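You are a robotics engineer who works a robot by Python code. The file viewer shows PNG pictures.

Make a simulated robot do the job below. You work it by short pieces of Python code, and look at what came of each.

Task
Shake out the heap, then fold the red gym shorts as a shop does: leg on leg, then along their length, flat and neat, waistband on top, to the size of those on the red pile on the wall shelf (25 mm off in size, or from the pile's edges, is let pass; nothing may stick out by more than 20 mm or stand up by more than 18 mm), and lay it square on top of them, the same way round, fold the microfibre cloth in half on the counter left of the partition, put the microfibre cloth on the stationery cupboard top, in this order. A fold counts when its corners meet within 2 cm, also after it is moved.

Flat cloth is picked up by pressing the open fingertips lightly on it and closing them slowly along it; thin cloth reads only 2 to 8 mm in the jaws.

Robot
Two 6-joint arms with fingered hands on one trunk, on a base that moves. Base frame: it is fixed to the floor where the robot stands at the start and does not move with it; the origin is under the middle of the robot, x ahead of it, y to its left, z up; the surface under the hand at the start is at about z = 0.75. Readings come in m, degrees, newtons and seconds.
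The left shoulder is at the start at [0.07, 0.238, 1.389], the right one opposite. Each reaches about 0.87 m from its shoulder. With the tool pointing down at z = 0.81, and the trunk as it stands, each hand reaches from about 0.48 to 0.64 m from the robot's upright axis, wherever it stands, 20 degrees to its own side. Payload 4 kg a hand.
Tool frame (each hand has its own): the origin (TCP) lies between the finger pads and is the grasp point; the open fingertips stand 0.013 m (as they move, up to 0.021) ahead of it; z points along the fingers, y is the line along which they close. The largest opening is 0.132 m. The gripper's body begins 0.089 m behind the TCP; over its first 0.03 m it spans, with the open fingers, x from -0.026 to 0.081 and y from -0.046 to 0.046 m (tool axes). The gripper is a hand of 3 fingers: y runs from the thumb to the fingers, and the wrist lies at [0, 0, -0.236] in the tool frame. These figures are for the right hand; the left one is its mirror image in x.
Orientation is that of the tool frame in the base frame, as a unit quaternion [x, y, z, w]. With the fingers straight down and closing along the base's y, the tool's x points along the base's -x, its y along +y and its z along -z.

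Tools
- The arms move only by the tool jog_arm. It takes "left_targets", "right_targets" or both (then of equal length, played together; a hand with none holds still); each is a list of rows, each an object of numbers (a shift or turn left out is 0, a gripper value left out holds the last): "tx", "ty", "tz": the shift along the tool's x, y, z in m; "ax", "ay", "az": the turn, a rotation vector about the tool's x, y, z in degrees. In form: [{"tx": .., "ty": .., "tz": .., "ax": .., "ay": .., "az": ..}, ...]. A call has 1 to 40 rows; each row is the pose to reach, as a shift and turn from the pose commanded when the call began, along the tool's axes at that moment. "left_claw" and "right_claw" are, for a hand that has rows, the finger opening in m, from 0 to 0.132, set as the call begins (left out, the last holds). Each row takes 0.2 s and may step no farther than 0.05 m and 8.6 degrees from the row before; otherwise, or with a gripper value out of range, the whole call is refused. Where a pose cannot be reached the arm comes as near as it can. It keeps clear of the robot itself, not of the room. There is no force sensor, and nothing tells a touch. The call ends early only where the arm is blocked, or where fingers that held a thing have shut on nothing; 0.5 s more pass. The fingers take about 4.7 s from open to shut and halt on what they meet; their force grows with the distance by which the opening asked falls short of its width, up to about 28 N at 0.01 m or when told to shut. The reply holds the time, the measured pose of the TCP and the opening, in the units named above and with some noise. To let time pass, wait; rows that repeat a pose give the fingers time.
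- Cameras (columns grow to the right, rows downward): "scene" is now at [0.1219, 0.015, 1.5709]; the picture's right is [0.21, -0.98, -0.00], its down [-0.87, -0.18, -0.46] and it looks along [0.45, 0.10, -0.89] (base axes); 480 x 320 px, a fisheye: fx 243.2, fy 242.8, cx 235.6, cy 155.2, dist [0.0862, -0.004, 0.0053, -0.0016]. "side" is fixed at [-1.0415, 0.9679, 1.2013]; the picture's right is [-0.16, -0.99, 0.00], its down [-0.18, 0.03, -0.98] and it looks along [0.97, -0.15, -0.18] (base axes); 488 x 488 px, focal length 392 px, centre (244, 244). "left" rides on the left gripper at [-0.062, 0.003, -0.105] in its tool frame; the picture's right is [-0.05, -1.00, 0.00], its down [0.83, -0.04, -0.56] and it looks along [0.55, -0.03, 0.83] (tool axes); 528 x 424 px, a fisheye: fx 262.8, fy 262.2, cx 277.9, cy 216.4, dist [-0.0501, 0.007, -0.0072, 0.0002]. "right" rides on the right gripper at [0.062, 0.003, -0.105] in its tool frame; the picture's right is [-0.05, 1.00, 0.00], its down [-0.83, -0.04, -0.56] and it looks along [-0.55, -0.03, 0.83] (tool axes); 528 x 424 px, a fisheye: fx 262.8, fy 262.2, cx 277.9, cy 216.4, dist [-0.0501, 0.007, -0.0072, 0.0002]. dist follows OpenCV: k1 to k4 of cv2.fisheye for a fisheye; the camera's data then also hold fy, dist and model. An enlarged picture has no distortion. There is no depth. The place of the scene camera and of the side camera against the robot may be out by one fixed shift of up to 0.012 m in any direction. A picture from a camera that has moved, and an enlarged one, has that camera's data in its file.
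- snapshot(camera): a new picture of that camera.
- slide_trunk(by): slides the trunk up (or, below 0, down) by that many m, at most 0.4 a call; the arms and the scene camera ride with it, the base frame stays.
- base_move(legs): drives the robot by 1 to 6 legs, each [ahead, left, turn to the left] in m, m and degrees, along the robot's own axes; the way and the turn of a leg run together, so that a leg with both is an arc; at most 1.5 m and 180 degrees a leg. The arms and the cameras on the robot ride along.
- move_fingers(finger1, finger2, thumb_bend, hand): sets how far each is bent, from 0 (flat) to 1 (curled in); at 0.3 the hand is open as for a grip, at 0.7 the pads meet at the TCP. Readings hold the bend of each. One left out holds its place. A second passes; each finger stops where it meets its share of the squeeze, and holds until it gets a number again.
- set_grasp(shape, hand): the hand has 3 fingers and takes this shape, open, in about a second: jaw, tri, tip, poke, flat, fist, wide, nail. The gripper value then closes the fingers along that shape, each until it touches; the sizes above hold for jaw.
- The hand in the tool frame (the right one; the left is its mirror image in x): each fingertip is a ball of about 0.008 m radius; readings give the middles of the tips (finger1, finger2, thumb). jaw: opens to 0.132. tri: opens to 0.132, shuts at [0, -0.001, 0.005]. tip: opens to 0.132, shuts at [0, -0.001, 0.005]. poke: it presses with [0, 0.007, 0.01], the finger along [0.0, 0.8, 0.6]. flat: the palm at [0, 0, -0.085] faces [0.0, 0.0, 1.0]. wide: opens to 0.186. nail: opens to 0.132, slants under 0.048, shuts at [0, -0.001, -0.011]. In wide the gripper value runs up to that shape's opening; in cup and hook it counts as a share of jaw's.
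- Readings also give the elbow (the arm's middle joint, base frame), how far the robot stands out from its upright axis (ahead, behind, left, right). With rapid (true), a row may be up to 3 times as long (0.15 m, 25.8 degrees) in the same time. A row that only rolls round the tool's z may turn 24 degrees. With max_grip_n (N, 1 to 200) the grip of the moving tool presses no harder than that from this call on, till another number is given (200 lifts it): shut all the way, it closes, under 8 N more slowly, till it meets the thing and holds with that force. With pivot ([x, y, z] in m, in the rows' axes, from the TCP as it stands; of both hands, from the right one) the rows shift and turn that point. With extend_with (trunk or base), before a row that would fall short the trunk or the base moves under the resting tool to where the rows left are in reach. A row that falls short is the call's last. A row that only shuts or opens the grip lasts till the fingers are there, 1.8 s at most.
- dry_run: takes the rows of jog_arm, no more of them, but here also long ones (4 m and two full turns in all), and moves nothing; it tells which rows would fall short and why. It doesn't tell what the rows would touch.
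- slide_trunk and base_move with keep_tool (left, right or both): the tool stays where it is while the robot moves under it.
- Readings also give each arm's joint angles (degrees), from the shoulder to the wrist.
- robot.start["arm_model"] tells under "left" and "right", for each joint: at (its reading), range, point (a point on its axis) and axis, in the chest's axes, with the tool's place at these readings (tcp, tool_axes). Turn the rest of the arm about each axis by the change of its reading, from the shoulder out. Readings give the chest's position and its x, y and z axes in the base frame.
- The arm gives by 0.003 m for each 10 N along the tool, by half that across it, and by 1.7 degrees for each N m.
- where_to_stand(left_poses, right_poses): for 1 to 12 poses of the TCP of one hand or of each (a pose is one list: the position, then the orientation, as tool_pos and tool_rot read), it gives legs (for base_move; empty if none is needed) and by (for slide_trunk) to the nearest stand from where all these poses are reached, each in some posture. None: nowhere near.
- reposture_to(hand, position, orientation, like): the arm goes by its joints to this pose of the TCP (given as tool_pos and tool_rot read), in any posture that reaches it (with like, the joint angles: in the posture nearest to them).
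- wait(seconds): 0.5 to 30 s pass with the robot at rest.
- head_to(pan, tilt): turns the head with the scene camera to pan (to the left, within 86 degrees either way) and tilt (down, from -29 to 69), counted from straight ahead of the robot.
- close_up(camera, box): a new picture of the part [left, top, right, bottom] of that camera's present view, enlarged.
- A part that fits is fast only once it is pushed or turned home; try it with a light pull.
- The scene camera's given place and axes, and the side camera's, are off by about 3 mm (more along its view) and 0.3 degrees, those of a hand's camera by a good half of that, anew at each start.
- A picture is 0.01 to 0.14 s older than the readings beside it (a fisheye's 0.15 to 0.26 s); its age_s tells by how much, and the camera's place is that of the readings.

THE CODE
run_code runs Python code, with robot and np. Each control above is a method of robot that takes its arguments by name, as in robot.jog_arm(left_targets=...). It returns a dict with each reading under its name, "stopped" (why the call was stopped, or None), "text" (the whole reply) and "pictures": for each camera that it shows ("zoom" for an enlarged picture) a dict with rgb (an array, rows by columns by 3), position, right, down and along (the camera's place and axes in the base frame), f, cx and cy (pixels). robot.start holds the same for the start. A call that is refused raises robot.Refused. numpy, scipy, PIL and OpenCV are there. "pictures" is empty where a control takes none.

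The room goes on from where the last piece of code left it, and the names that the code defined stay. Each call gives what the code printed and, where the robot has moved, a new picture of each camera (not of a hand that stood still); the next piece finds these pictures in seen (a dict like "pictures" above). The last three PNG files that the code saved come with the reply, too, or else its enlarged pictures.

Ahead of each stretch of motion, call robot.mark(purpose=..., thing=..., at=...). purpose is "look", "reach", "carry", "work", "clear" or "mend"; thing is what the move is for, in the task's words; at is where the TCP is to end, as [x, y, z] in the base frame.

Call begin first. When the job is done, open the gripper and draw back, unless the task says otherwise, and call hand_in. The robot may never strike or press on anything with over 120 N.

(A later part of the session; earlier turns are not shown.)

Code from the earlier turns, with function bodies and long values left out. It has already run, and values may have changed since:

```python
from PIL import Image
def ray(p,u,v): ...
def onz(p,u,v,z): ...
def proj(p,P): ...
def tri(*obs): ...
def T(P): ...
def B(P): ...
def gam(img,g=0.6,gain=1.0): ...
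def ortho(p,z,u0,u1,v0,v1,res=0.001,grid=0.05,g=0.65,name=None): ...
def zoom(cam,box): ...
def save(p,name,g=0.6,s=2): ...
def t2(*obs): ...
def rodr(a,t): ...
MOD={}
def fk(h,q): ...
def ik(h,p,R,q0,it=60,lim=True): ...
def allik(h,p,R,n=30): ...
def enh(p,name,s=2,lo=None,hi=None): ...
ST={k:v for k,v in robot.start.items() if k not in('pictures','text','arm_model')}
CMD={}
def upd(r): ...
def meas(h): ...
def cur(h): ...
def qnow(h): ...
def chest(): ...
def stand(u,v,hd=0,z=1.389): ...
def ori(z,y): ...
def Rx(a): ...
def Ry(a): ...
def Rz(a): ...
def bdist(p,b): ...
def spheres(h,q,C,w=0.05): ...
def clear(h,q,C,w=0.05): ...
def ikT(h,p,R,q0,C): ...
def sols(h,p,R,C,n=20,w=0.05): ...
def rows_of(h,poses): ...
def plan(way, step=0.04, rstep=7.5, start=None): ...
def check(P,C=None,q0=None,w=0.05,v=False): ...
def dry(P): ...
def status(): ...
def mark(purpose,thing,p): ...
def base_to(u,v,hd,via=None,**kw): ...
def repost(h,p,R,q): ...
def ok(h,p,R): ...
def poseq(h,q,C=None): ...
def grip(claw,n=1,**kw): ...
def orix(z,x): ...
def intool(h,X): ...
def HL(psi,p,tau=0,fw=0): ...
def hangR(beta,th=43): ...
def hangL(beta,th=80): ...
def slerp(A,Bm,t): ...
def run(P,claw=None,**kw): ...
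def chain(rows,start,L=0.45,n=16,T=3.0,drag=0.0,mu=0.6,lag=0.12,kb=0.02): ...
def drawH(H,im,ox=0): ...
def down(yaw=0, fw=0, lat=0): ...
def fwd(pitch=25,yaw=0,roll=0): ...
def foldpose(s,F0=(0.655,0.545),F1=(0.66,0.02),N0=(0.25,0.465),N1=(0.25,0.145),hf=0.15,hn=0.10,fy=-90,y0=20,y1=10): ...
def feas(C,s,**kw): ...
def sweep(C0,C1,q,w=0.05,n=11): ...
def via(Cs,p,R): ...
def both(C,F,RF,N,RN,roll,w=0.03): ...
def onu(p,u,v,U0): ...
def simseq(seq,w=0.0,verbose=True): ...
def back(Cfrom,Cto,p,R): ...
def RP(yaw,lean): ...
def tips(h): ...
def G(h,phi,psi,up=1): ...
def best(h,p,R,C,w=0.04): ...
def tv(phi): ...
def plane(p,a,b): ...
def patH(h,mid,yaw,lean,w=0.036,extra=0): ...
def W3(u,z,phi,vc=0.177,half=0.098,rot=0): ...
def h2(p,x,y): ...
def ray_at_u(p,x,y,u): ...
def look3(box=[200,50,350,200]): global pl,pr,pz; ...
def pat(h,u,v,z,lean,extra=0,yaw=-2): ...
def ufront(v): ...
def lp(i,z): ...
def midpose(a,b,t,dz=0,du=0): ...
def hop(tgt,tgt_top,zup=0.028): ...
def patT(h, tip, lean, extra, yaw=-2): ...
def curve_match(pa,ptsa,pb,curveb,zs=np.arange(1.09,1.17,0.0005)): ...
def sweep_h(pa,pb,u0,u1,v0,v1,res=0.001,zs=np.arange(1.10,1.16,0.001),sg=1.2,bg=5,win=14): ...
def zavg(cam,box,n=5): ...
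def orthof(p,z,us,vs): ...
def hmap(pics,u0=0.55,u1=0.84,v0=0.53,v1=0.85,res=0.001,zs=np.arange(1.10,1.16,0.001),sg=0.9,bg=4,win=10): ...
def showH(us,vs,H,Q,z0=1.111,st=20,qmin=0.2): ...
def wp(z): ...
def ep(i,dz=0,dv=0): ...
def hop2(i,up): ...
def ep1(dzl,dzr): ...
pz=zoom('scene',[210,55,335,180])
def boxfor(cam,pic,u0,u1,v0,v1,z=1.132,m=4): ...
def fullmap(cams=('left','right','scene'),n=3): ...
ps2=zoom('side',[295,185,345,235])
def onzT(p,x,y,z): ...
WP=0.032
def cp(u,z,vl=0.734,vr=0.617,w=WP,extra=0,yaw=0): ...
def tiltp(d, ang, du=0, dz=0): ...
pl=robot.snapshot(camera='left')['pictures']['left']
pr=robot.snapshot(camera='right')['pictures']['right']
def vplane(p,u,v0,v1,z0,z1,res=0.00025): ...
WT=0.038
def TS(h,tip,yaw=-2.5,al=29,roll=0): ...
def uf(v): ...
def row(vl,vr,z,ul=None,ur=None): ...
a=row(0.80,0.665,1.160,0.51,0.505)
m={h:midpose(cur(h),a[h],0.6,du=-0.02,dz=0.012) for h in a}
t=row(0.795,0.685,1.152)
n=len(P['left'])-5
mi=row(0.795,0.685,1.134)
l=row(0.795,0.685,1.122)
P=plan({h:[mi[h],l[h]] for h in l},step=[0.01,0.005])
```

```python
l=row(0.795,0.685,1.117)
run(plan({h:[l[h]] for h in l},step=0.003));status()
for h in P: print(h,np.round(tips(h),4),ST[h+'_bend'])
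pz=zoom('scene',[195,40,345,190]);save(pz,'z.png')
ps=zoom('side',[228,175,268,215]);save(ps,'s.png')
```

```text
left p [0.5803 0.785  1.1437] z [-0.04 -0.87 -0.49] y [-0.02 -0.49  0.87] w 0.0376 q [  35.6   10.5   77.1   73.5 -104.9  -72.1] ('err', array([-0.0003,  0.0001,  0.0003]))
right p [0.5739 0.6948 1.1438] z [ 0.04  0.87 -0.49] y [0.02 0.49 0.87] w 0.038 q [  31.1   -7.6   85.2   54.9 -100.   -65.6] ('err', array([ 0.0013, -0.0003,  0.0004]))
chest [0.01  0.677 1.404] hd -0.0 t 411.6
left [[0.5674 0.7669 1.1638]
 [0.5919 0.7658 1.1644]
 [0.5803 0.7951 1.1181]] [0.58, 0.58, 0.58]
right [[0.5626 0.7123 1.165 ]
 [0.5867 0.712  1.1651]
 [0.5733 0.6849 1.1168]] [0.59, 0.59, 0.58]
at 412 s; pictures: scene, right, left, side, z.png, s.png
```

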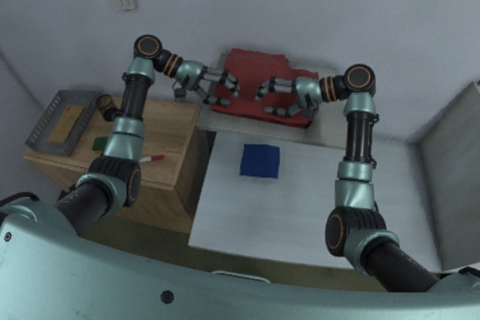

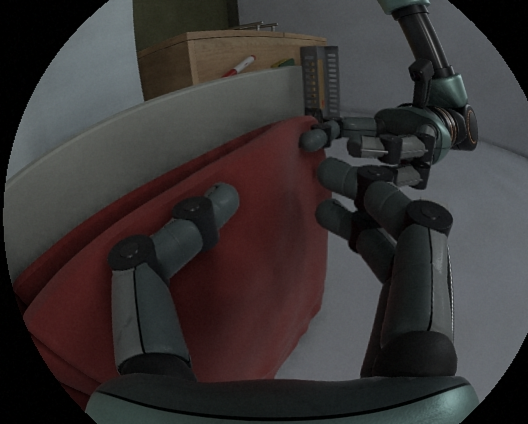

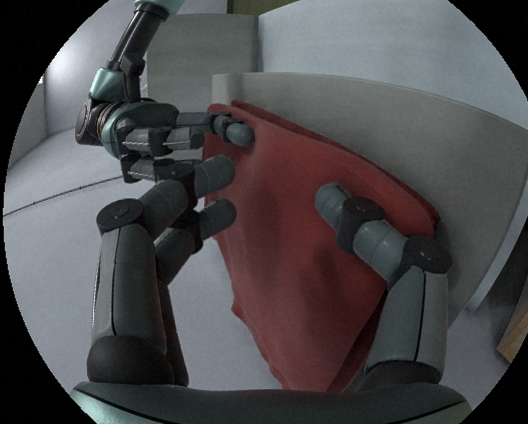

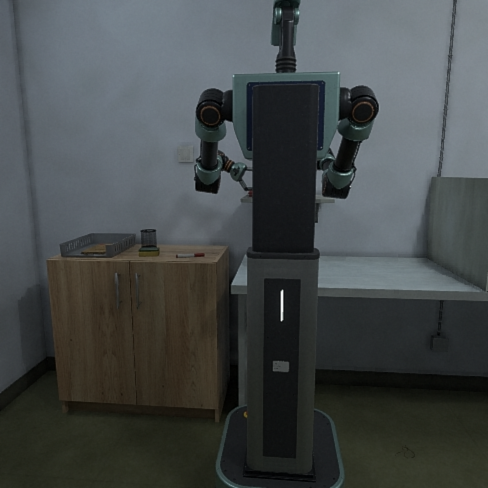

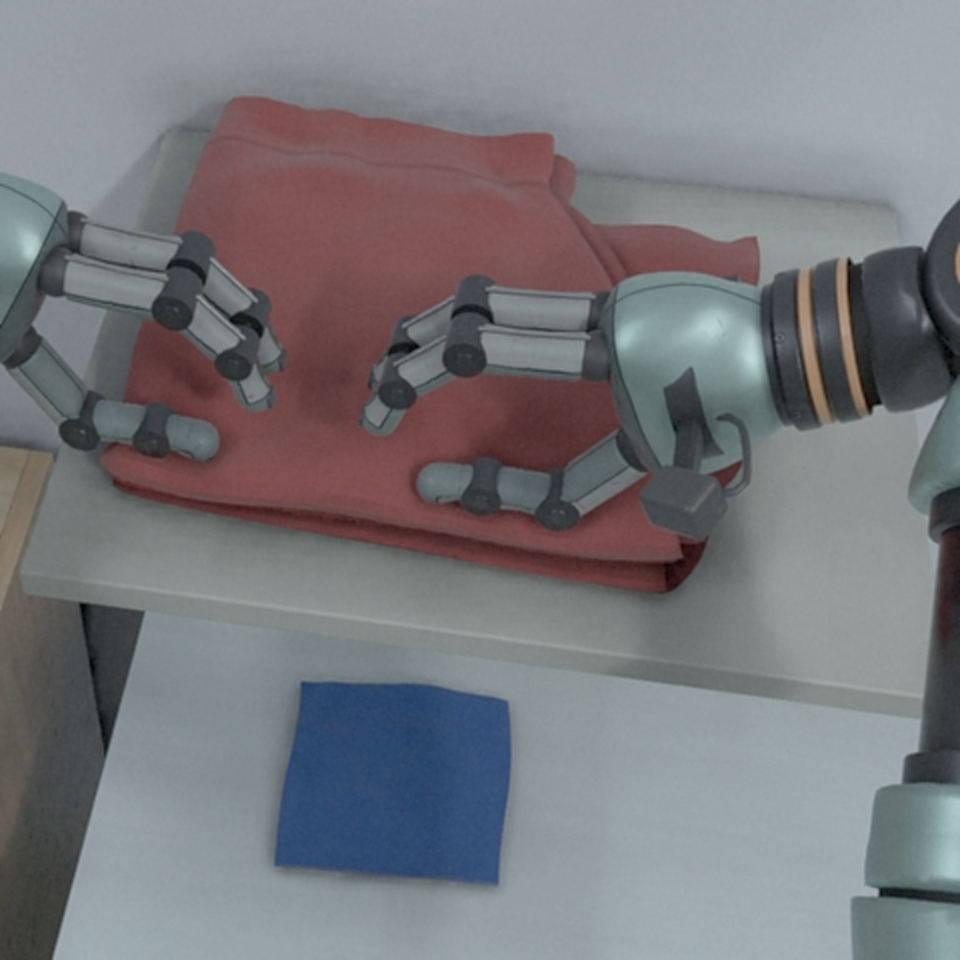

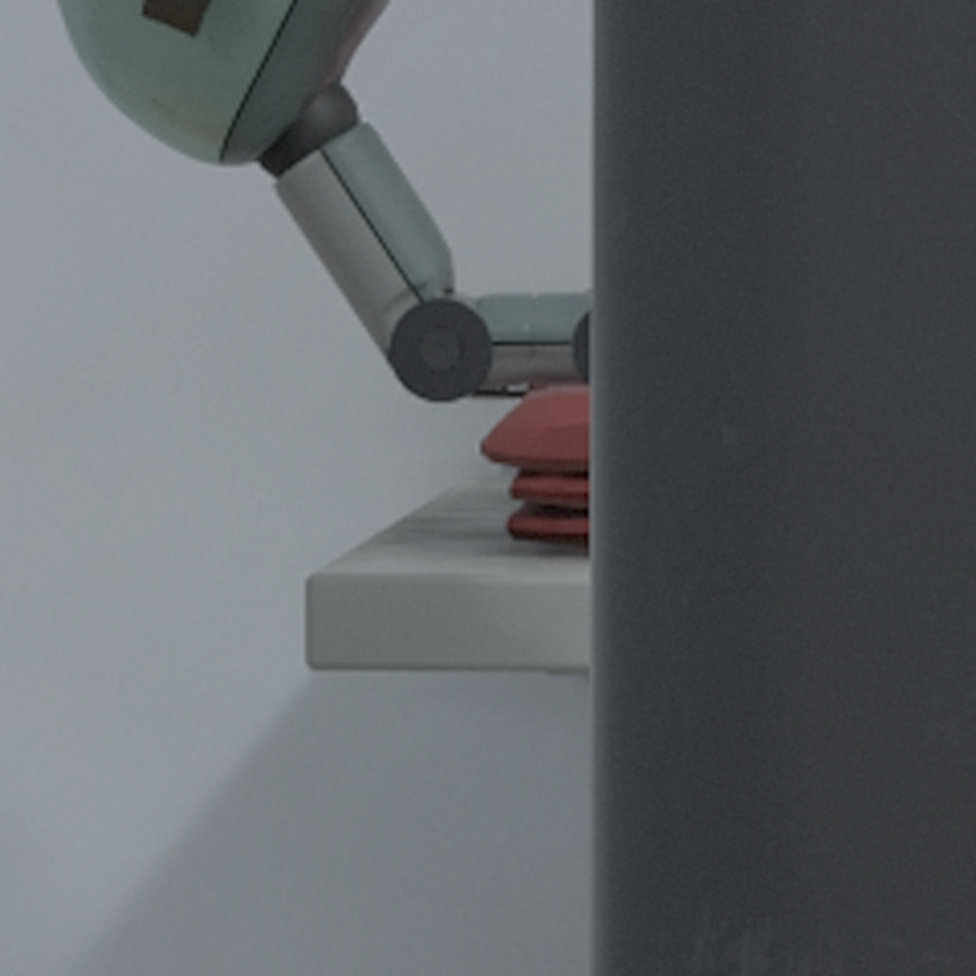

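```python
def PR(k,dz=0):
    if k==2: return {'left':TS('left',(uf(0.765),0.74,1.117+dz)),'right':TS('right',(uf(0.60),0.625,1.117+dz))}
    if k==3: return {'left':TS('left',(uf(0.715),0.69,1.117+dz)),'right':TS('right',(0.70,0.655,1.119+dz),yaw=-15)}
    if k==4: return {'left':TS('left',(0.742,0.728,1.118+dz),yaw=22),'right':TS('right',(0.618,0.68,1.118+dz),yaw=-3)}
def hopT(k,start=None):
    s=start or {h:cur(h) for h in MOD};t=PR(k,0.036);mi=PR(k,0.012);l=PR(k)
    return plan({h:[(s[h][0]+np.array([0,0,0.034]),s[h][1]),t[h],mi[h],l[h]] for h in s},step=[0.017,0.03,0.013,0.006],rstep=6,start=s)
s=None;q0=None
for k in (2,3,4):
    P=hopT(k,s);q0=check(P,w=WT,q0=q0);s=PR(k)
```

```text
left rows 9 ikerr 0.0002 maxdq 3 clear (0.015, 'pile', 'palm', 8) qend [  35.    3.   79.   67. -104.  -70.]
right rows 9 ikerr 0.0002 maxdq 3 clear (0.015, 'pile', 'palm', 8) qend [  31.    2.   86.   64. -101.  -66.]
arm-arm 0.041
left rows 11 ikerr 0.0002 maxdq 2 clear (0.015, 'pile', 'palm', 10) qend [  34.   -4.   79.   60. -103.  -70.]
right rows 11 ikerr 0.0002 maxdq 7 clear (0.017, 'pile', 'palm', 10) qend [ 48.  -3.  55.  56. -83. -70.]
arm-arm 0.036
left rows 12 ikerr 0.0002 maxdq 7 clear (0.016, 'pile', 'palm', 11) qend [ 53.  -0.  46.  56. -76. -71.]
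right rows 12 ikerr 0.0002 maxdq 3 clear (0.016, 'pile', 'palm', 11) qend [ 39.  -6.  71.  56. -96. -70.]
arm-arm -0.005
at 412 s; pictures: none, as the robot has not moved
```

```python
_PR=PR
def PR(k,dz=0):
    if k==4: return {'left':TS('left',(0.742,0.732,1.118+dz),yaw=22),'right':TS('right',(0.622,0.640,1.118+dz),yaw=-3)}
    return _PR(k,dz)
s=None;q0=None;PP={}
for k in (2,3,4):
    PP[k]=hopT(k,s);q0=check(PP[k],w=WT,q0=q0);s=PR(k)
for k in (2,3):
    mark('work','red gym shorts',PP[k]['left'][-1][0])
    r=run(PP[k]);status()
    if r['stopped']:break
pz=zoom('scene',[195,40,345,190]);save(pz,'z.png')
ps=zoom('side',[228,175,268,215]);save(ps,'s.png')
```

```text
left rows 9 ikerr 0.0002 maxdq 3 clear (0.015, 'pile', 'palm', 8) qend [  35.    3.   79.   67. -104.  -70.]
right rows 9 ikerr 0.0002 maxdq 3 clear (0.015, 'pile', 'palm', 8) qend [  31.    2.   86.   64. -101.  -66.]
arm-arm 0.041
left rows 11 ikerr 0.0002 maxdq 2 clear (0.015, 'pile', 'palm', 10) qend [  34.   -4.   79.   60. -103.  -70.]
right rows 11 ikerr 0.0002 maxdq 7 clear (0.017, 'pile', 'palm', 10) qend [ 48.  -3.  55.  56. -83. -70.]
arm-arm 0.036
left rows 12 ikerr 0.0002 maxdq 7 clear (0.016, 'pile', 'palm', 11) qend [ 53.   0.  46.  57. -76. -71.]
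right rows 12 ikerr 0.0002 maxdq 3 clear (0.016, 'pile', 'palm', 11) qend [ 40.  -1.  70.  61. -97. -71.]
arm-arm -0.004
left p [0.577  0.7296 1.144 ] z [-0.04 -0.87 -0.49] y [-0.02 -0.49  0.87] w 0.0353 q [  34.5    3.1   79.9   66.8 -104.   -69.8] ('err', array([ 0.0005, -0.0004,  0.0006]))
right p [0.5723 0.634  1.143 ] z [ 0.04  0.87 -0.49] y [0.02 0.49 0.87] w 0.0369 q [  30.6    1.7   86.2   64.4 -100.9  -65.5] ('err', array([ 0.0014, -0.0011, -0.0004]))
chest [0.01  0.677 1.404] hd -0.0 t 413.9
left p [0.5739 0.6795 1.1438] z [-0.04 -0.87 -0.49] y [-0.02 -0.49  0.87] w 0.0365 q [  34.    -4.1   80.8   59.8 -103.1  -69.1] ('err', array([ 0.0004, -0.0004,  0.0004]))
right p [0.7041 0.6639 1.1447] z [ 0.22  0.85 -0.48] y [0.13 0.47 0.88] w 0.0369 q [ 48.3  -2.8  55.6  55.9 -83.1 -69.6] ('err', array([ 0.0015, -0.0008, -0.0007]))
chest [0.01  0.677 1.404] hd -0.0 t 416.6
at 417 s; pictures: scene, right, left, side, z.png, s.png
```

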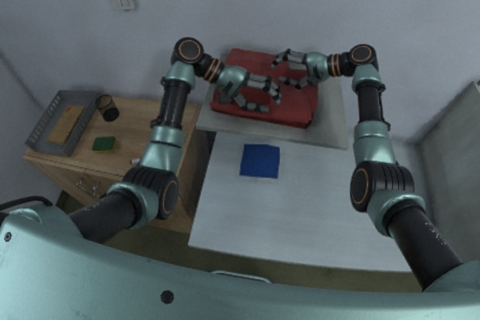

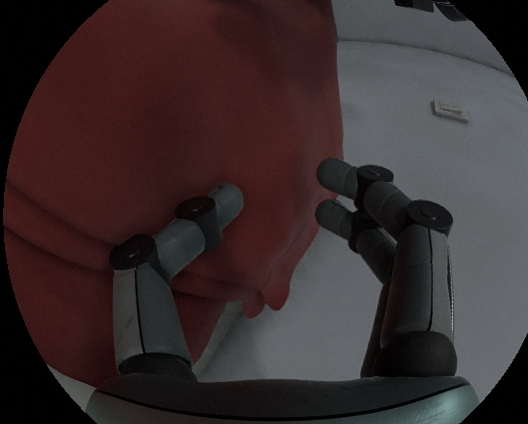

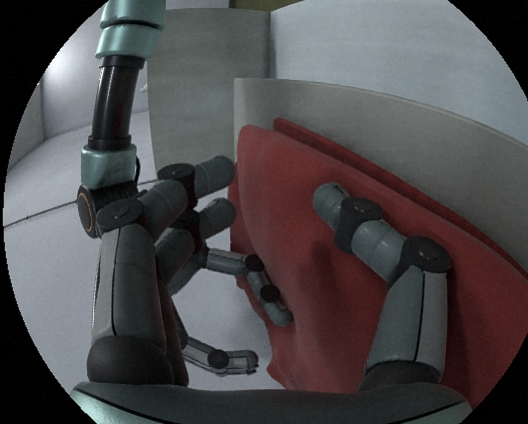

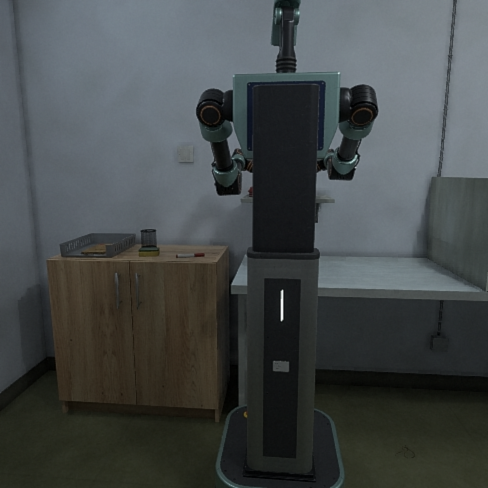

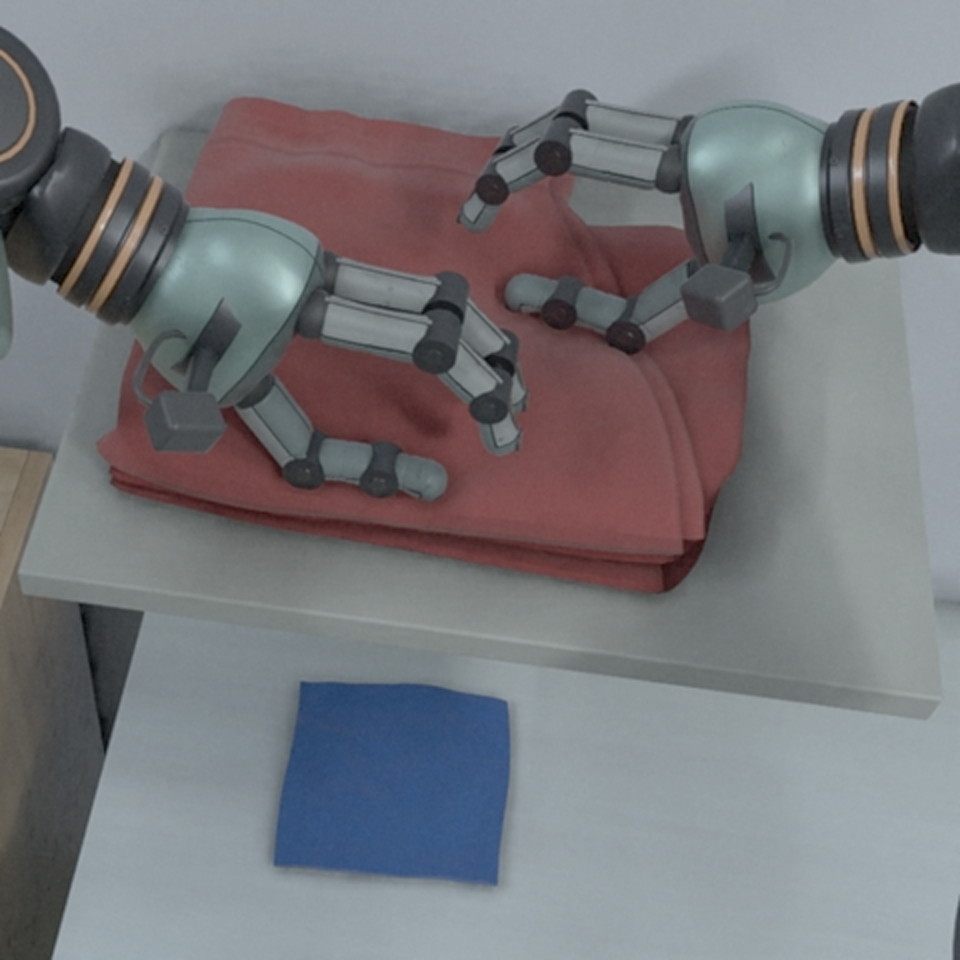

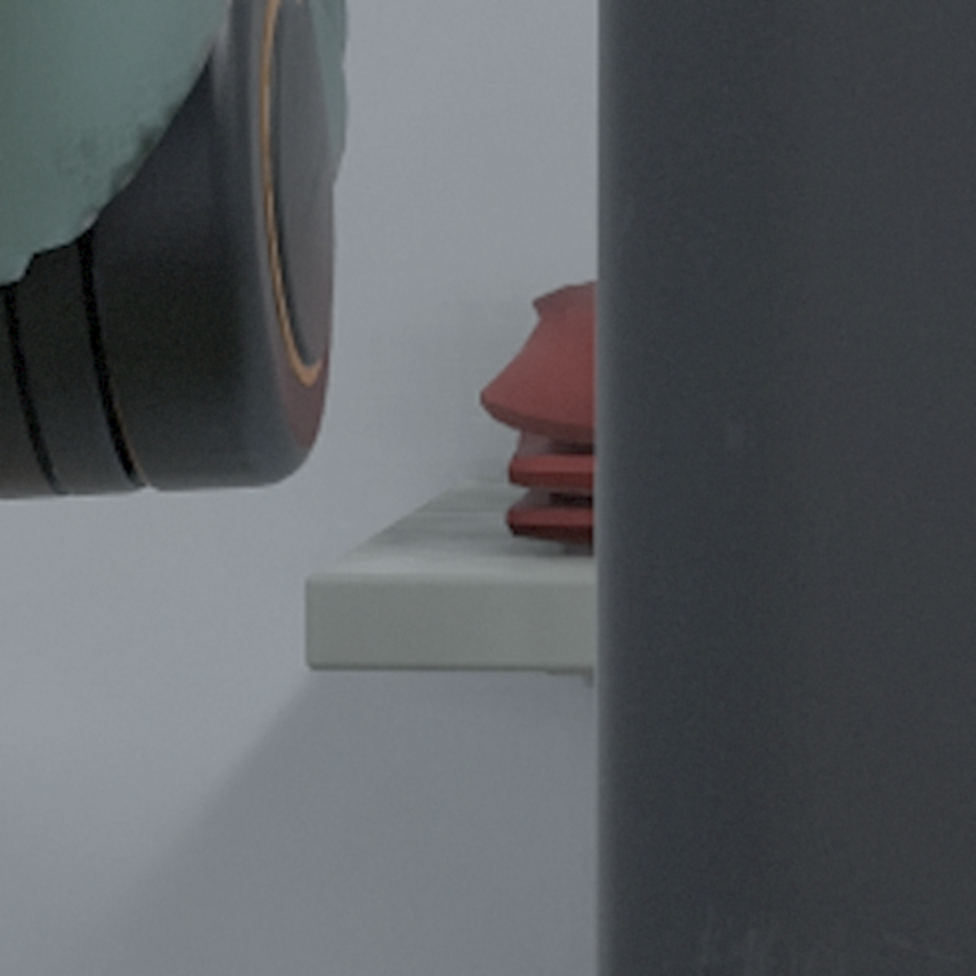

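```python
s={h:cur(h) for h in MOD};t=PR(4,0.036);mi=PR(4,0.012);l=PR(4)
via={'left':TS('left',(0.64,0.745,1.156),yaw=8),'right':TS('right',(0.665,0.615,1.156),yaw=-8)}
P=plan({h:[(s[h][0]+np.array([0,0,0.034]),s[h][1]),via[h],t[h],mi[h],l[h]] for h in s},step=[0.017,0.03,0.03,0.013,0.006],rstep=6)
check(P,w=WT)
r=robot.dry_run(**{h+'_targets':rows_of(h,P[h]) for h in P});print(r['text'][:200])
```

```text
left rows 13 ikerr 0.0002 maxdq 7 clear (0.016, 'pile', 'palm', 12) qend [ 53.   0.  46.  57. -76. -71.]
right rows 13 ikerr 0.0002 maxdq 3 clear (0.016, 'pile', 'palm', 12) qend [ 40.  -1.  70.  61. -97. -71.]
arm-arm 0.053
every row is in reach
left fingertips at the last pose, as now bent (base frame): [[0.893, 0.494, 1.165], [0.917, 0.498, 1.165], [0.901, 0.524, 1.119]]
right fingertips at the last pose, as now bent (
at 417 s; pictures: scene, side
```

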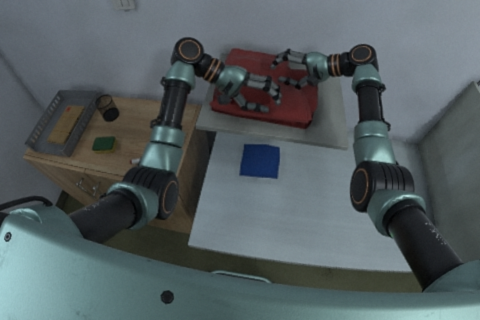

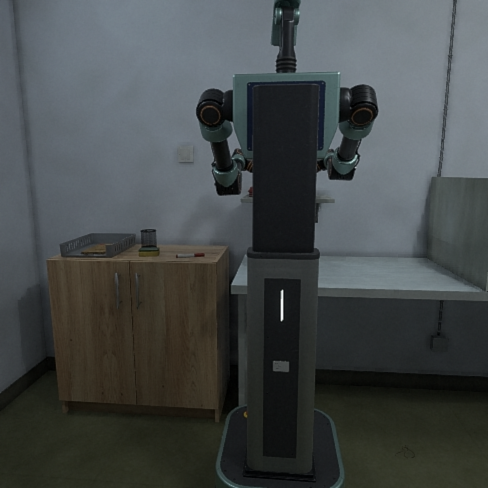

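```python
mark('work','red gym shorts',l['left'][0])
run(P);status()
pre2={'left':(np.array([0.461,0.775,1.066]),G('left',-35,40,1)),'right':(np.array([0.461,0.585,1.066]),G('right',-35,40,1))}
s={h:cur(h) for h in MOD}
a={'left':TS('left',(0.50,0.79,1.160),yaw=15),'right':TS('right',(0.495,0.60,1.160),yaw=-15)}
m={h:midpose(a[h],pre2[h],0.4,du=-0.02,dz=0.008) for h in a}
P=plan({h:[(s[h][0]+np.array([0,0,0.036]),s[h][1]),a[h],m[h],pre2[h]] for h in s},step=[0.017,0.04,0.03,0.03],rstep=7)
check(P,w=WT)
r=robot.dry_run(**{h+'_targets':rows_of(h,P[h]) for h in P});print(r['text'][:100])
if r['text'].startswith('every row'):
    mark('clear','red gym shorts',pre2['left'][0]);run(P,claw={'left':WP,'right':WP});status()
    zl=zavg('left',[90,0,260,230],3);zr=zavg('right',[300,0,470,230],3)
    Image.fromarray(np.vstack([vplane(zl,0.58,0.52,0.86,1.06,1.16),vplane(zr,0.58,0.52,0.86,1.06,1.16)])).save('prof.png')
    pz=zoom('scene',[200,35,335,170]);save(pz,'z.png')
    ps=zoom('side',[228,175,268,215]);save(ps,'s.png')
```

```text
left p [0.7471 0.7225 1.1456] z [ 0.33 -0.81 -0.49] y [ 0.18 -0.45  0.87] w 0.0357 q [ 52.8   0.   47.7  56.5 -76.3 -69.7] ('err', array([ 0.0014, -0.0002,  0.0012]))
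right p [0.6241 0.6489 1.1442] z [ 0.05  0.87 -0.49] y [0.02 0.49 0.87] w 0.0372 q [ 39.7  -0.5  71.3  61.  -97.3 -70.5] ('err', array([ 0.0016, -0.0012, -0.0002]))
chest [0.011 0.677 1.404] hd -0.0 t 419.9
left rows 17 ikerr 0.0001 maxdq 14 clear (0.028, 'pile', 'palm', 0) qend [-18.   5. 128.  49. -61. -22.]
right rows 17 ikerr 0.0002 maxdq 8 clear (0.028, 'pile', 'palm', 0) qend [-18.   2. 128.  47. -63. -23.]
arm-arm 0.096
every row is in reach
left fingertips at the last pose, as now bent (base frame): [[0.649, 0.619, 1.
left p [0.4612 0.7739 1.065 ] z [ 0.63 -0.64 -0.44] y [ 0.57 -0.    0.82] w 0.0312 q [-18.5   4.2 128.2  47.9 -61.7 -22.3] ('err', array([ 0.0002, -0.0011, -0.001 ]))
right p [0.4619 0.5847 1.0647] z [ 0.63  0.64 -0.44] y [0.57 0.   0.82] w 0.0331 q [-18.2   2.3 128.   47.  -62.7 -23.7] ('err', array([ 0.0009, -0.0003, -0.0013]))
chest [0.008 0.677 1.404] hd -0.0 t 424.5
at 425 s; pictures: scene, right, left, side, prof.png, z.png, s.png
```

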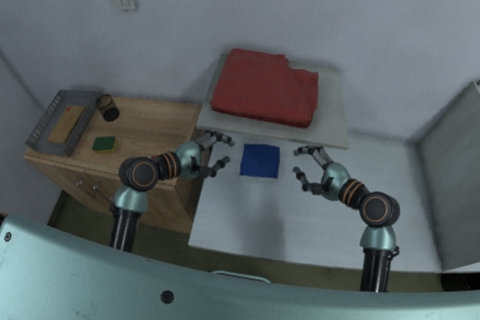

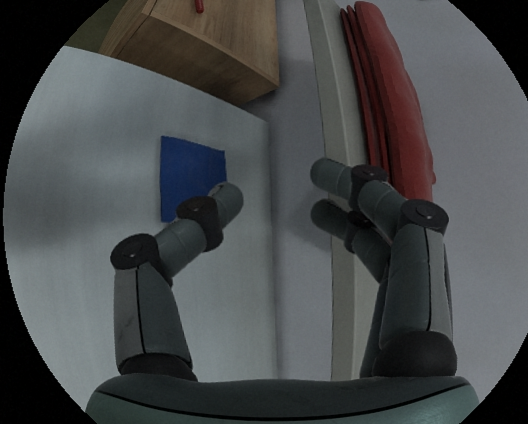

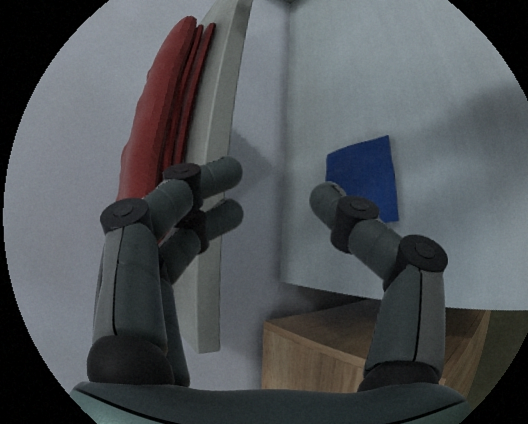

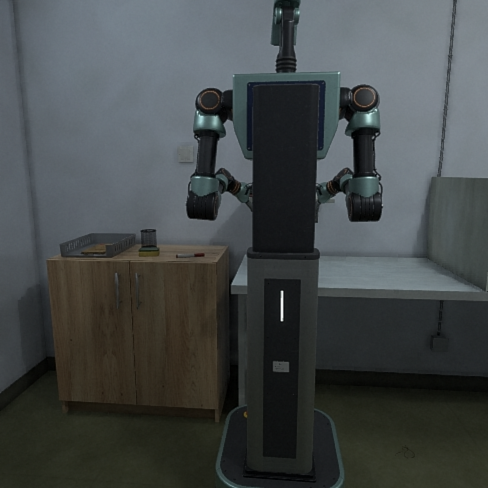

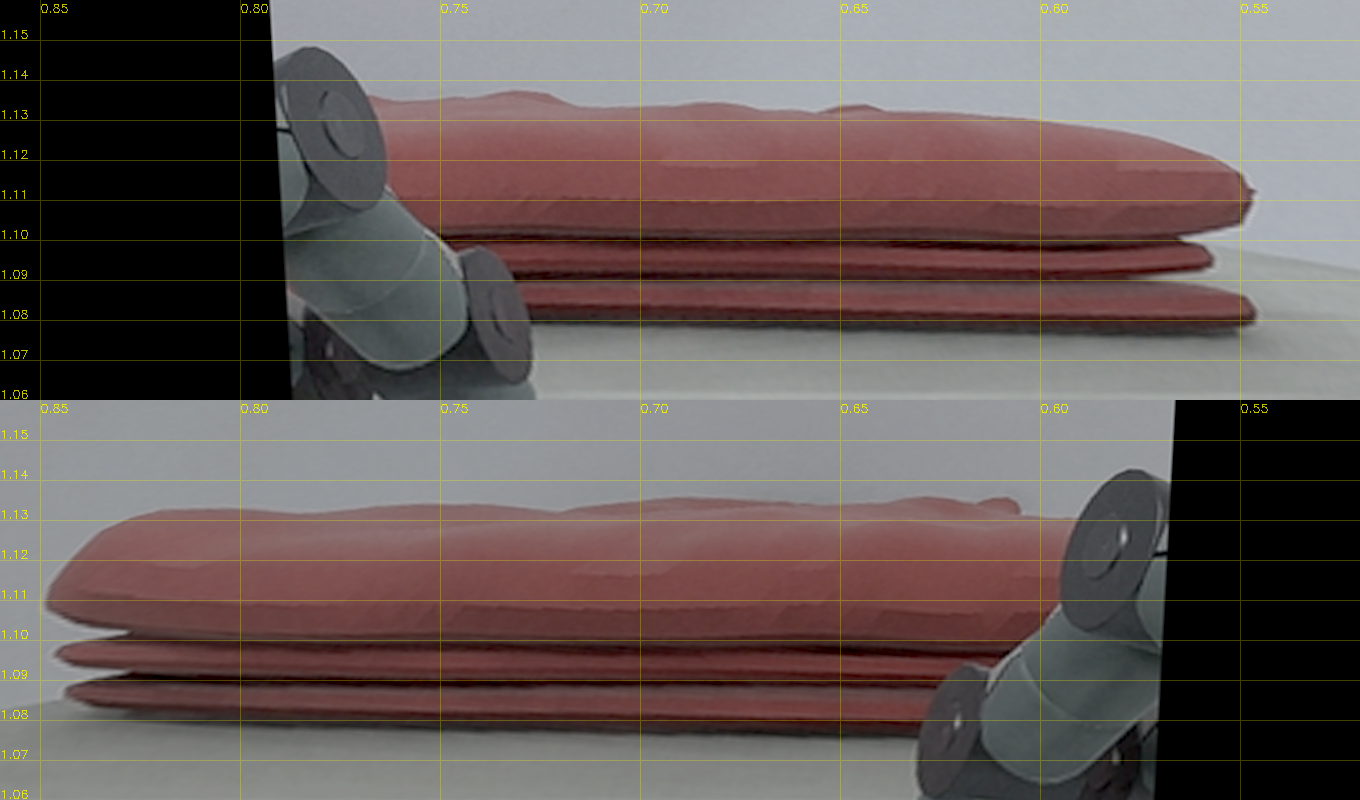

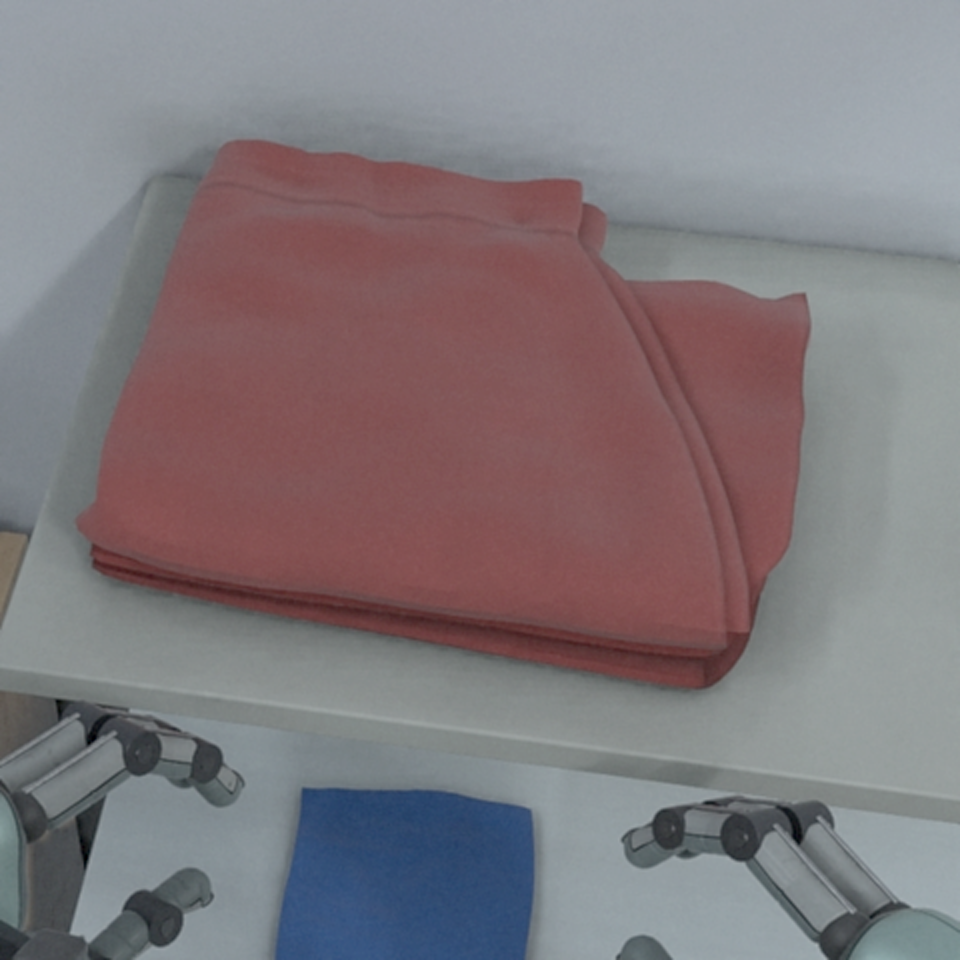

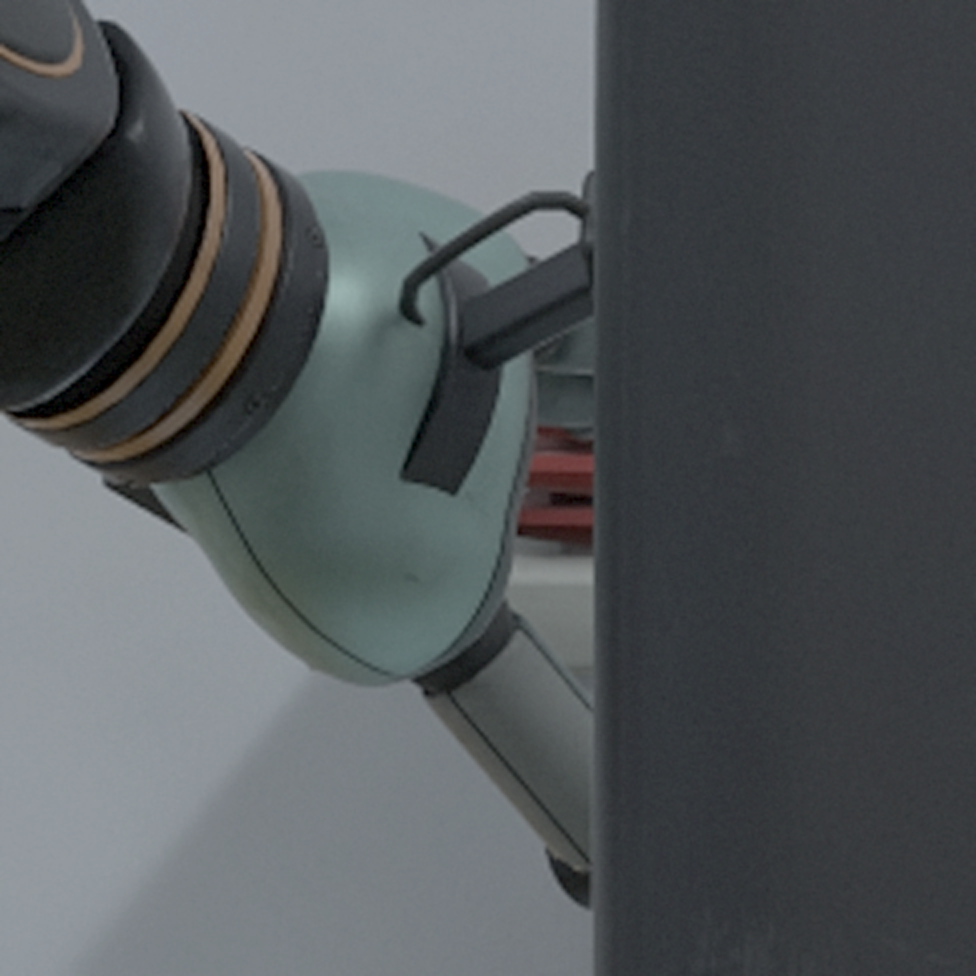

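```python
print(min(clear(h,qnow(h),(chest()[0]+np.array([0,0,-d]),chest()[1]),WP) for h in MOD for d in np.linspace(0,0.215,16)))
mark('reach','microfibre cloth',(0.64,0.734,0.765))
upd(robot.slide_trunk(by=-0.215));CMD.clear();status()
sc=robot.snapshot(camera='scene')['pictures']['scene']
b=boxfor('scene',sc,0.53,0.75,0.57,0.78,z=0.755);print(b)
pz=zoom('scene',b);save(pz,'z.png')
pl=robot.snapshot(camera='left')['pictures']['left'];pr=robot.snapshot(camera='right')['pictures']['right']
zl=zoom('left',boxfor('left',pl,0.54,0.74,0.58,0.77,z=0.755));zr=zoom('right',boxfor('right',pr,0.54,0.74,0.58,0.77,z=0.755))
save(zl,'l.png');save(zr,'r.png')
```

```text
(0.037, 'shelf', 'tip')
left p [0.461  0.7742 0.8513] z [ 0.63 -0.64 -0.44] y [0.57 0.   0.82] w 0.0312 q [-18.4   4.4 128.4  48.  -61.8 -22.1] 
right p [0.462  0.5845 0.8506] z [ 0.63  0.64 -0.44] y [0.57 0.   0.82] w 0.0331 q [-18.    2.5 128.   47.2 -62.8 -23.4] 
chest [0.008 0.677 1.189] hd -0.0 t 427.6
[224, 95, 302, 163]
at 428 s; pictures: scene, right, left, side, z.png, l.png, r.png
```

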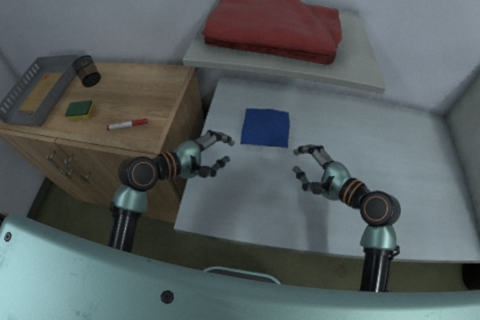

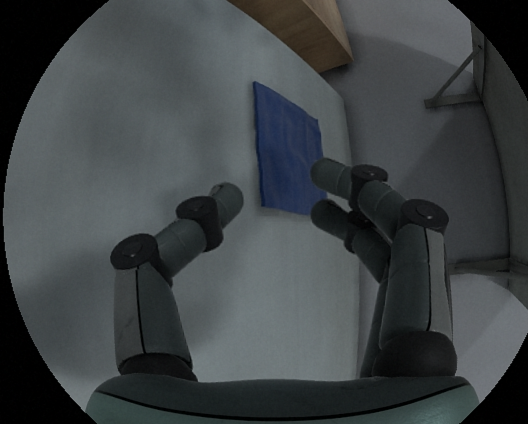

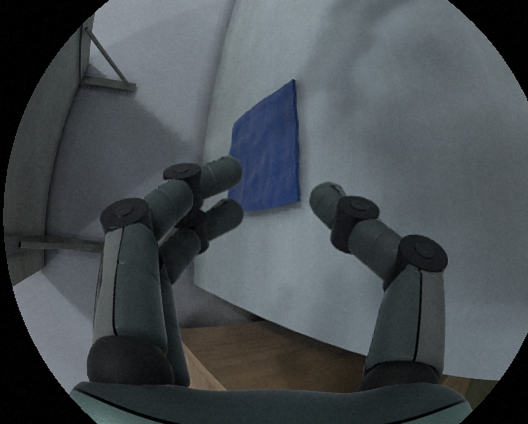

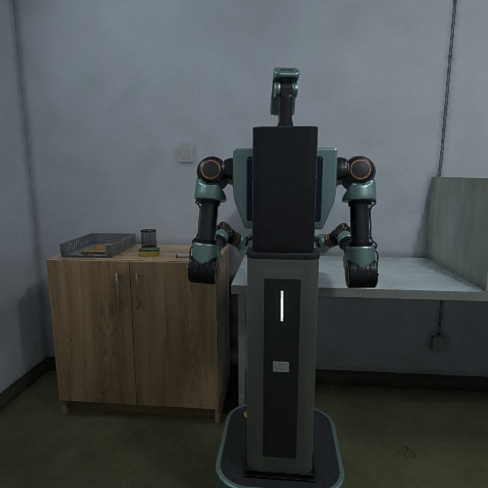

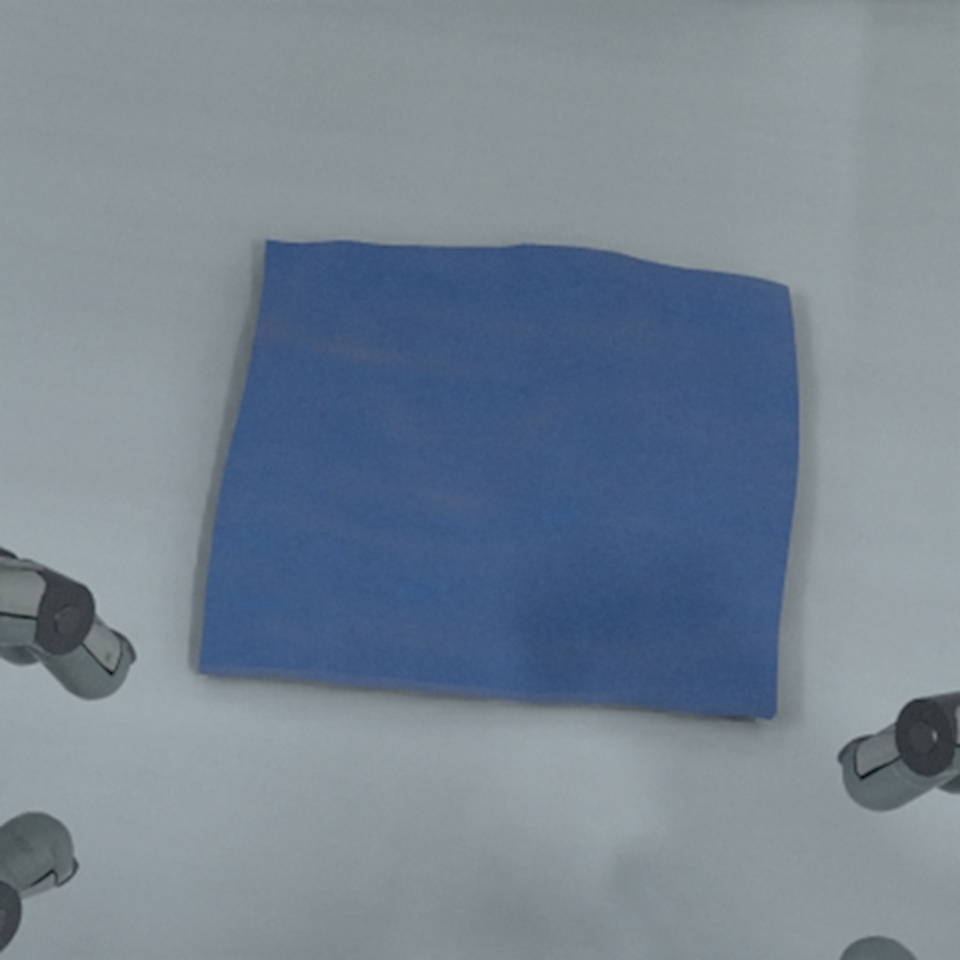

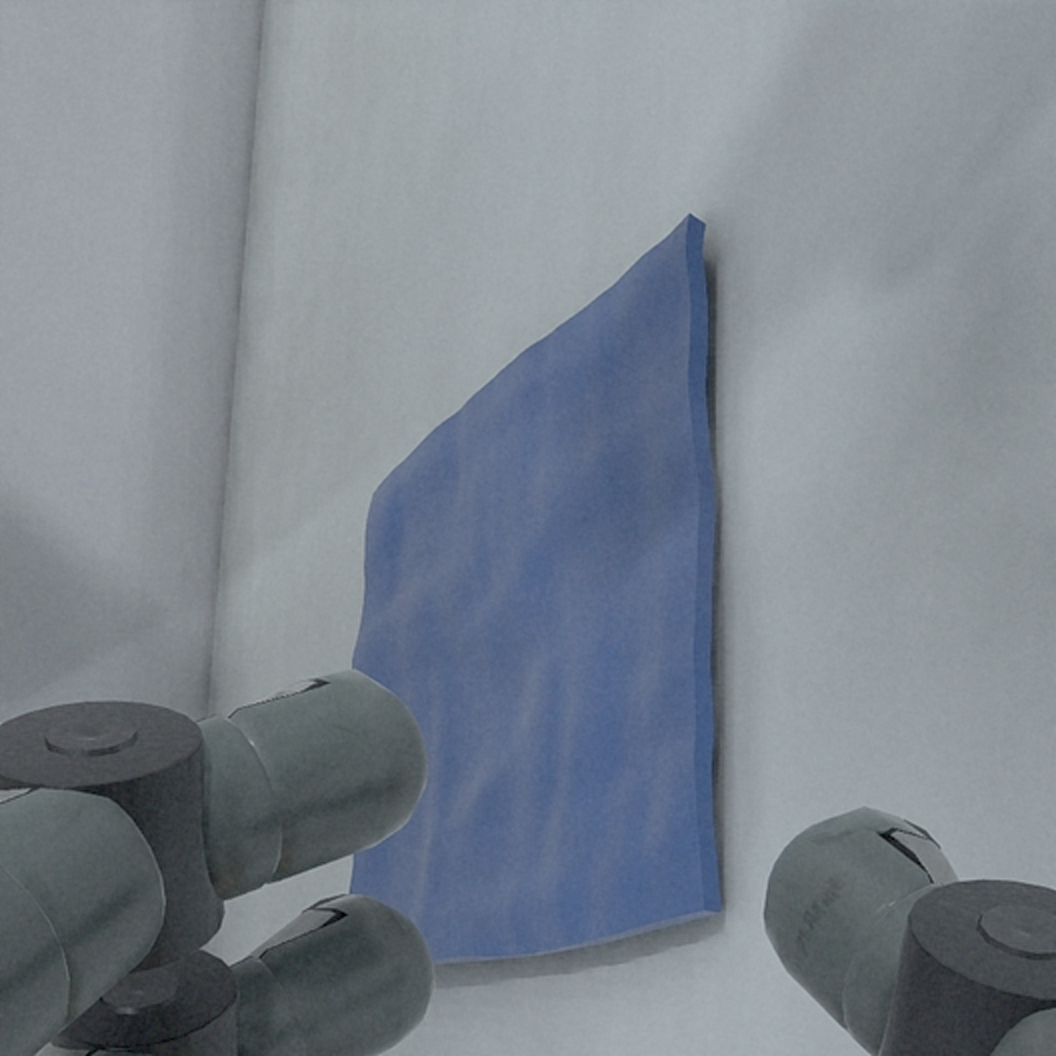

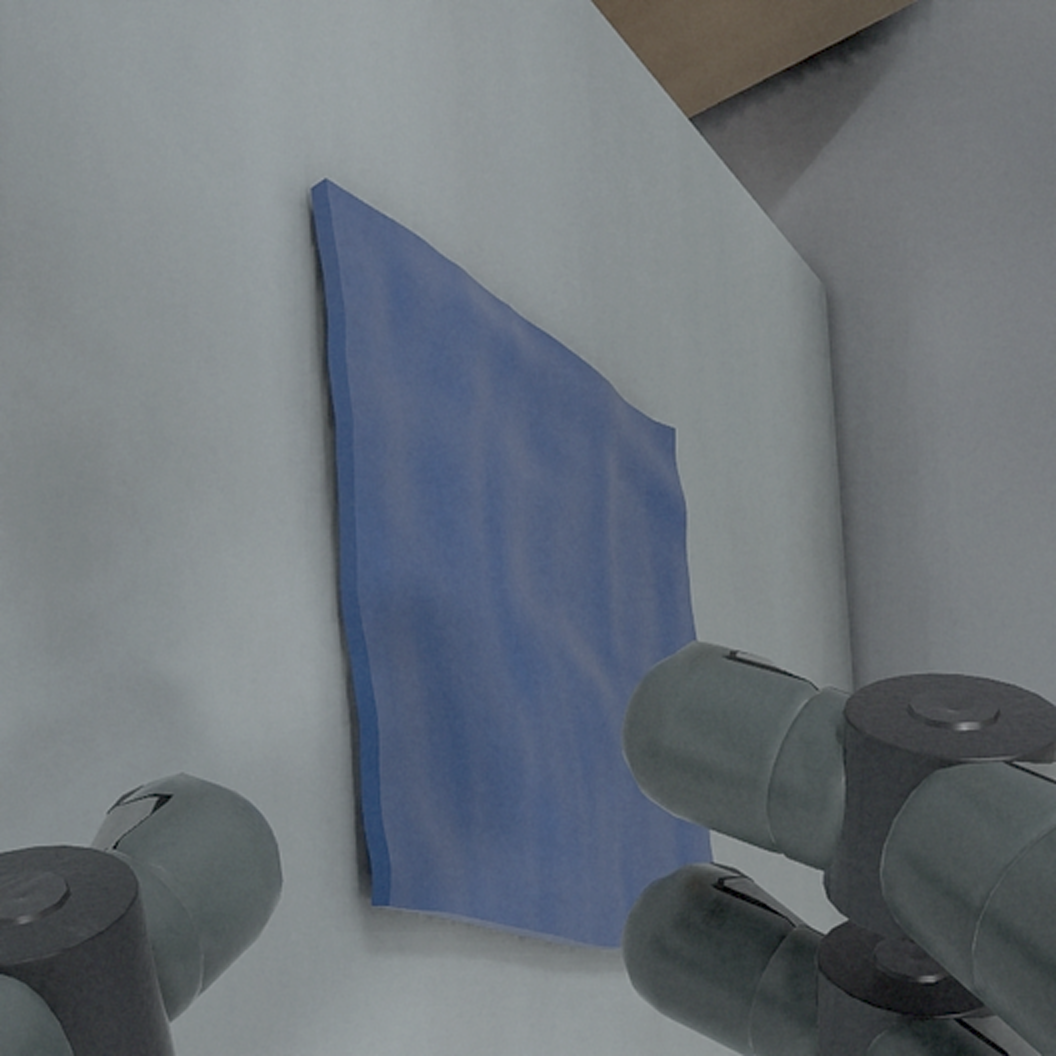

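```python
NL=t2(h2(zl,702,911),h2(zr,326,179));NR=t2(h2(zl,689,213),h2(zr,391,906))
print('NL top',NL,t2(h2(zl,702,911),h2(zr,326,179),h2(pz,200,666)))
print('NR top',NR,t2(h2(zl,689,213),h2(zr,391,906),h2(pz,776,711)))
print('NL bot',t2(h2(zl,721,910),h2(zr,311,191)),'NR bot',t2(h2(zl,705,225),h2(zr,372,906)))
print('FL',t2(h2(zr,675,428),h2(pz,267,240)),'FR',t2(h2(zl,372,495),h2(pz,789,287)))
for n,(x,y) in dict(NL=(200,666),NR=(776,711),FL=(267,240),FR=(789,287),ML=(228,455),MR=(797,480),FM=(530,244),NM=(490,690)).items():print(n,onzT(pz,x,y,0.759))
print('strut L top',t2((pl,20,243),(pr,472,54)) if 0 else '', 'strutR',ray_at_u(pl,87,30,0.70), 'plateR',t2((pl,134,87),(ps2,410/2,740/2)))
for u in (0.66,0.70,0.74): print(u,np.round(ray_at_u(pl,87,31,u),3),np.round(ray_at_u(pr,472,56,u),3))
```

```text
NL top (array([0.556 , 0.7511, 0.7569]), [0.0009, 0.0009]) (array([0.5563, 0.7499, 0.7573]), [0.0013, 0.0016, 0.0022])
NR top (array([0.5639, 0.6023, 0.7609]), [0.0003, 0.0003]) (array([0.5652, 0.6014, 0.7605]), [0.0002, 0.0013, 0.0015])
NL bot (array([0.5558, 0.7504, 0.7526]), [0.0006, 0.0006]) NR bot (array([0.5639, 0.6028, 0.7563]), [0.0004, 0.0004])
FL (array([0.7014, 0.7536, 0.7612]), [0.0019, 0.0019]) FR (array([0.7156, 0.6051, 0.7574]), [0.001, 0.001])
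NL [0.556 0.748 0.759]
NR [0.568 0.6   0.759]
FL [0.705 0.753 0.759]
FR [0.713 0.605 0.759]
ML [0.626 0.752 0.759]
MR [0.644 0.599 0.759]
FM [0.717 0.678 0.759]
NM [0.562 0.673 0.759]
strut L top  strutR [0.7    0.4946 1.0567] plateR (array([0.8675, 0.4922, 0.9361]), [0.0002, 0.0002])
0.66 [0.66  0.532 1.04 ] [0.66  0.781 1.021]
0.7 [0.7   0.497 1.055] [0.7   0.811 1.035]
0.74 [0.74  0.462 1.071] [0.74  0.84  1.048]
at 428 s; pictures: none, as the robot has not moved
```

```python
WP=0.040
def cp2(z,w=WP,extra=0):
    return {'left':patH('left',(0.6315,0.733,z),2.5,40,w=w,extra=extra),'right':patH('right',(0.6385,0.620,z),2.5,40,w=w,extra=extra)}
a=tiltp(cp2(0.762),18,-0.045,0.048);b=cp2(0.780);c=cp2(0.768)
P=plan({h:[a[h],b[h],c[h]] for h in a},step=[0.03,0.02,0.008],rstep=6)
check(P,w=WP)
r=robot.dry_run(**{h+'_targets':rows_of(h,P[h]) for h in P});print(r['text'][:100])
for h in P:
    print(h,[np.round((p+R@[0,-0.009-WP/2,0.004])[[0,2]],3).tolist() for p,R in P[h]])
```

```text
left rows 10 ikerr 0.0001 maxdq 12 clear (0.03, 'shelf', 'wrist', 4) qend [ 35.  -4.  62.  36. -87.   3.]
right rows 10 ikerr 0.0001 maxdq 14 clear (0.022, 'shelf', 'wrist', 4) qend [ 40.  -3.  54.  38. -87.  -3.]
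arm-arm 0.089
every row is in reach
left fingertips at the last pose, as now bent (base frame): [[0.813, 0.534, 0.
left [[0.469, 0.821], [0.492, 0.816], [0.515, 0.811], [0.538, 0.806], [0.561, 0.802], [0.574, 0.795], [0.588, 0.787], [0.602, 0.78], [0.602, 0.774], [0.602, 0.768]]
right [[0.471, 0.82], [0.495, 0.815], [0.519, 0.81], [0.543, 0.806], [0.568, 0.802], [0.581, 0.795], [0.595, 0.787], [0.609, 0.78], [0.609, 0.774], [0.609, 0.768]]
at 428 s; pictures: scene, side
```

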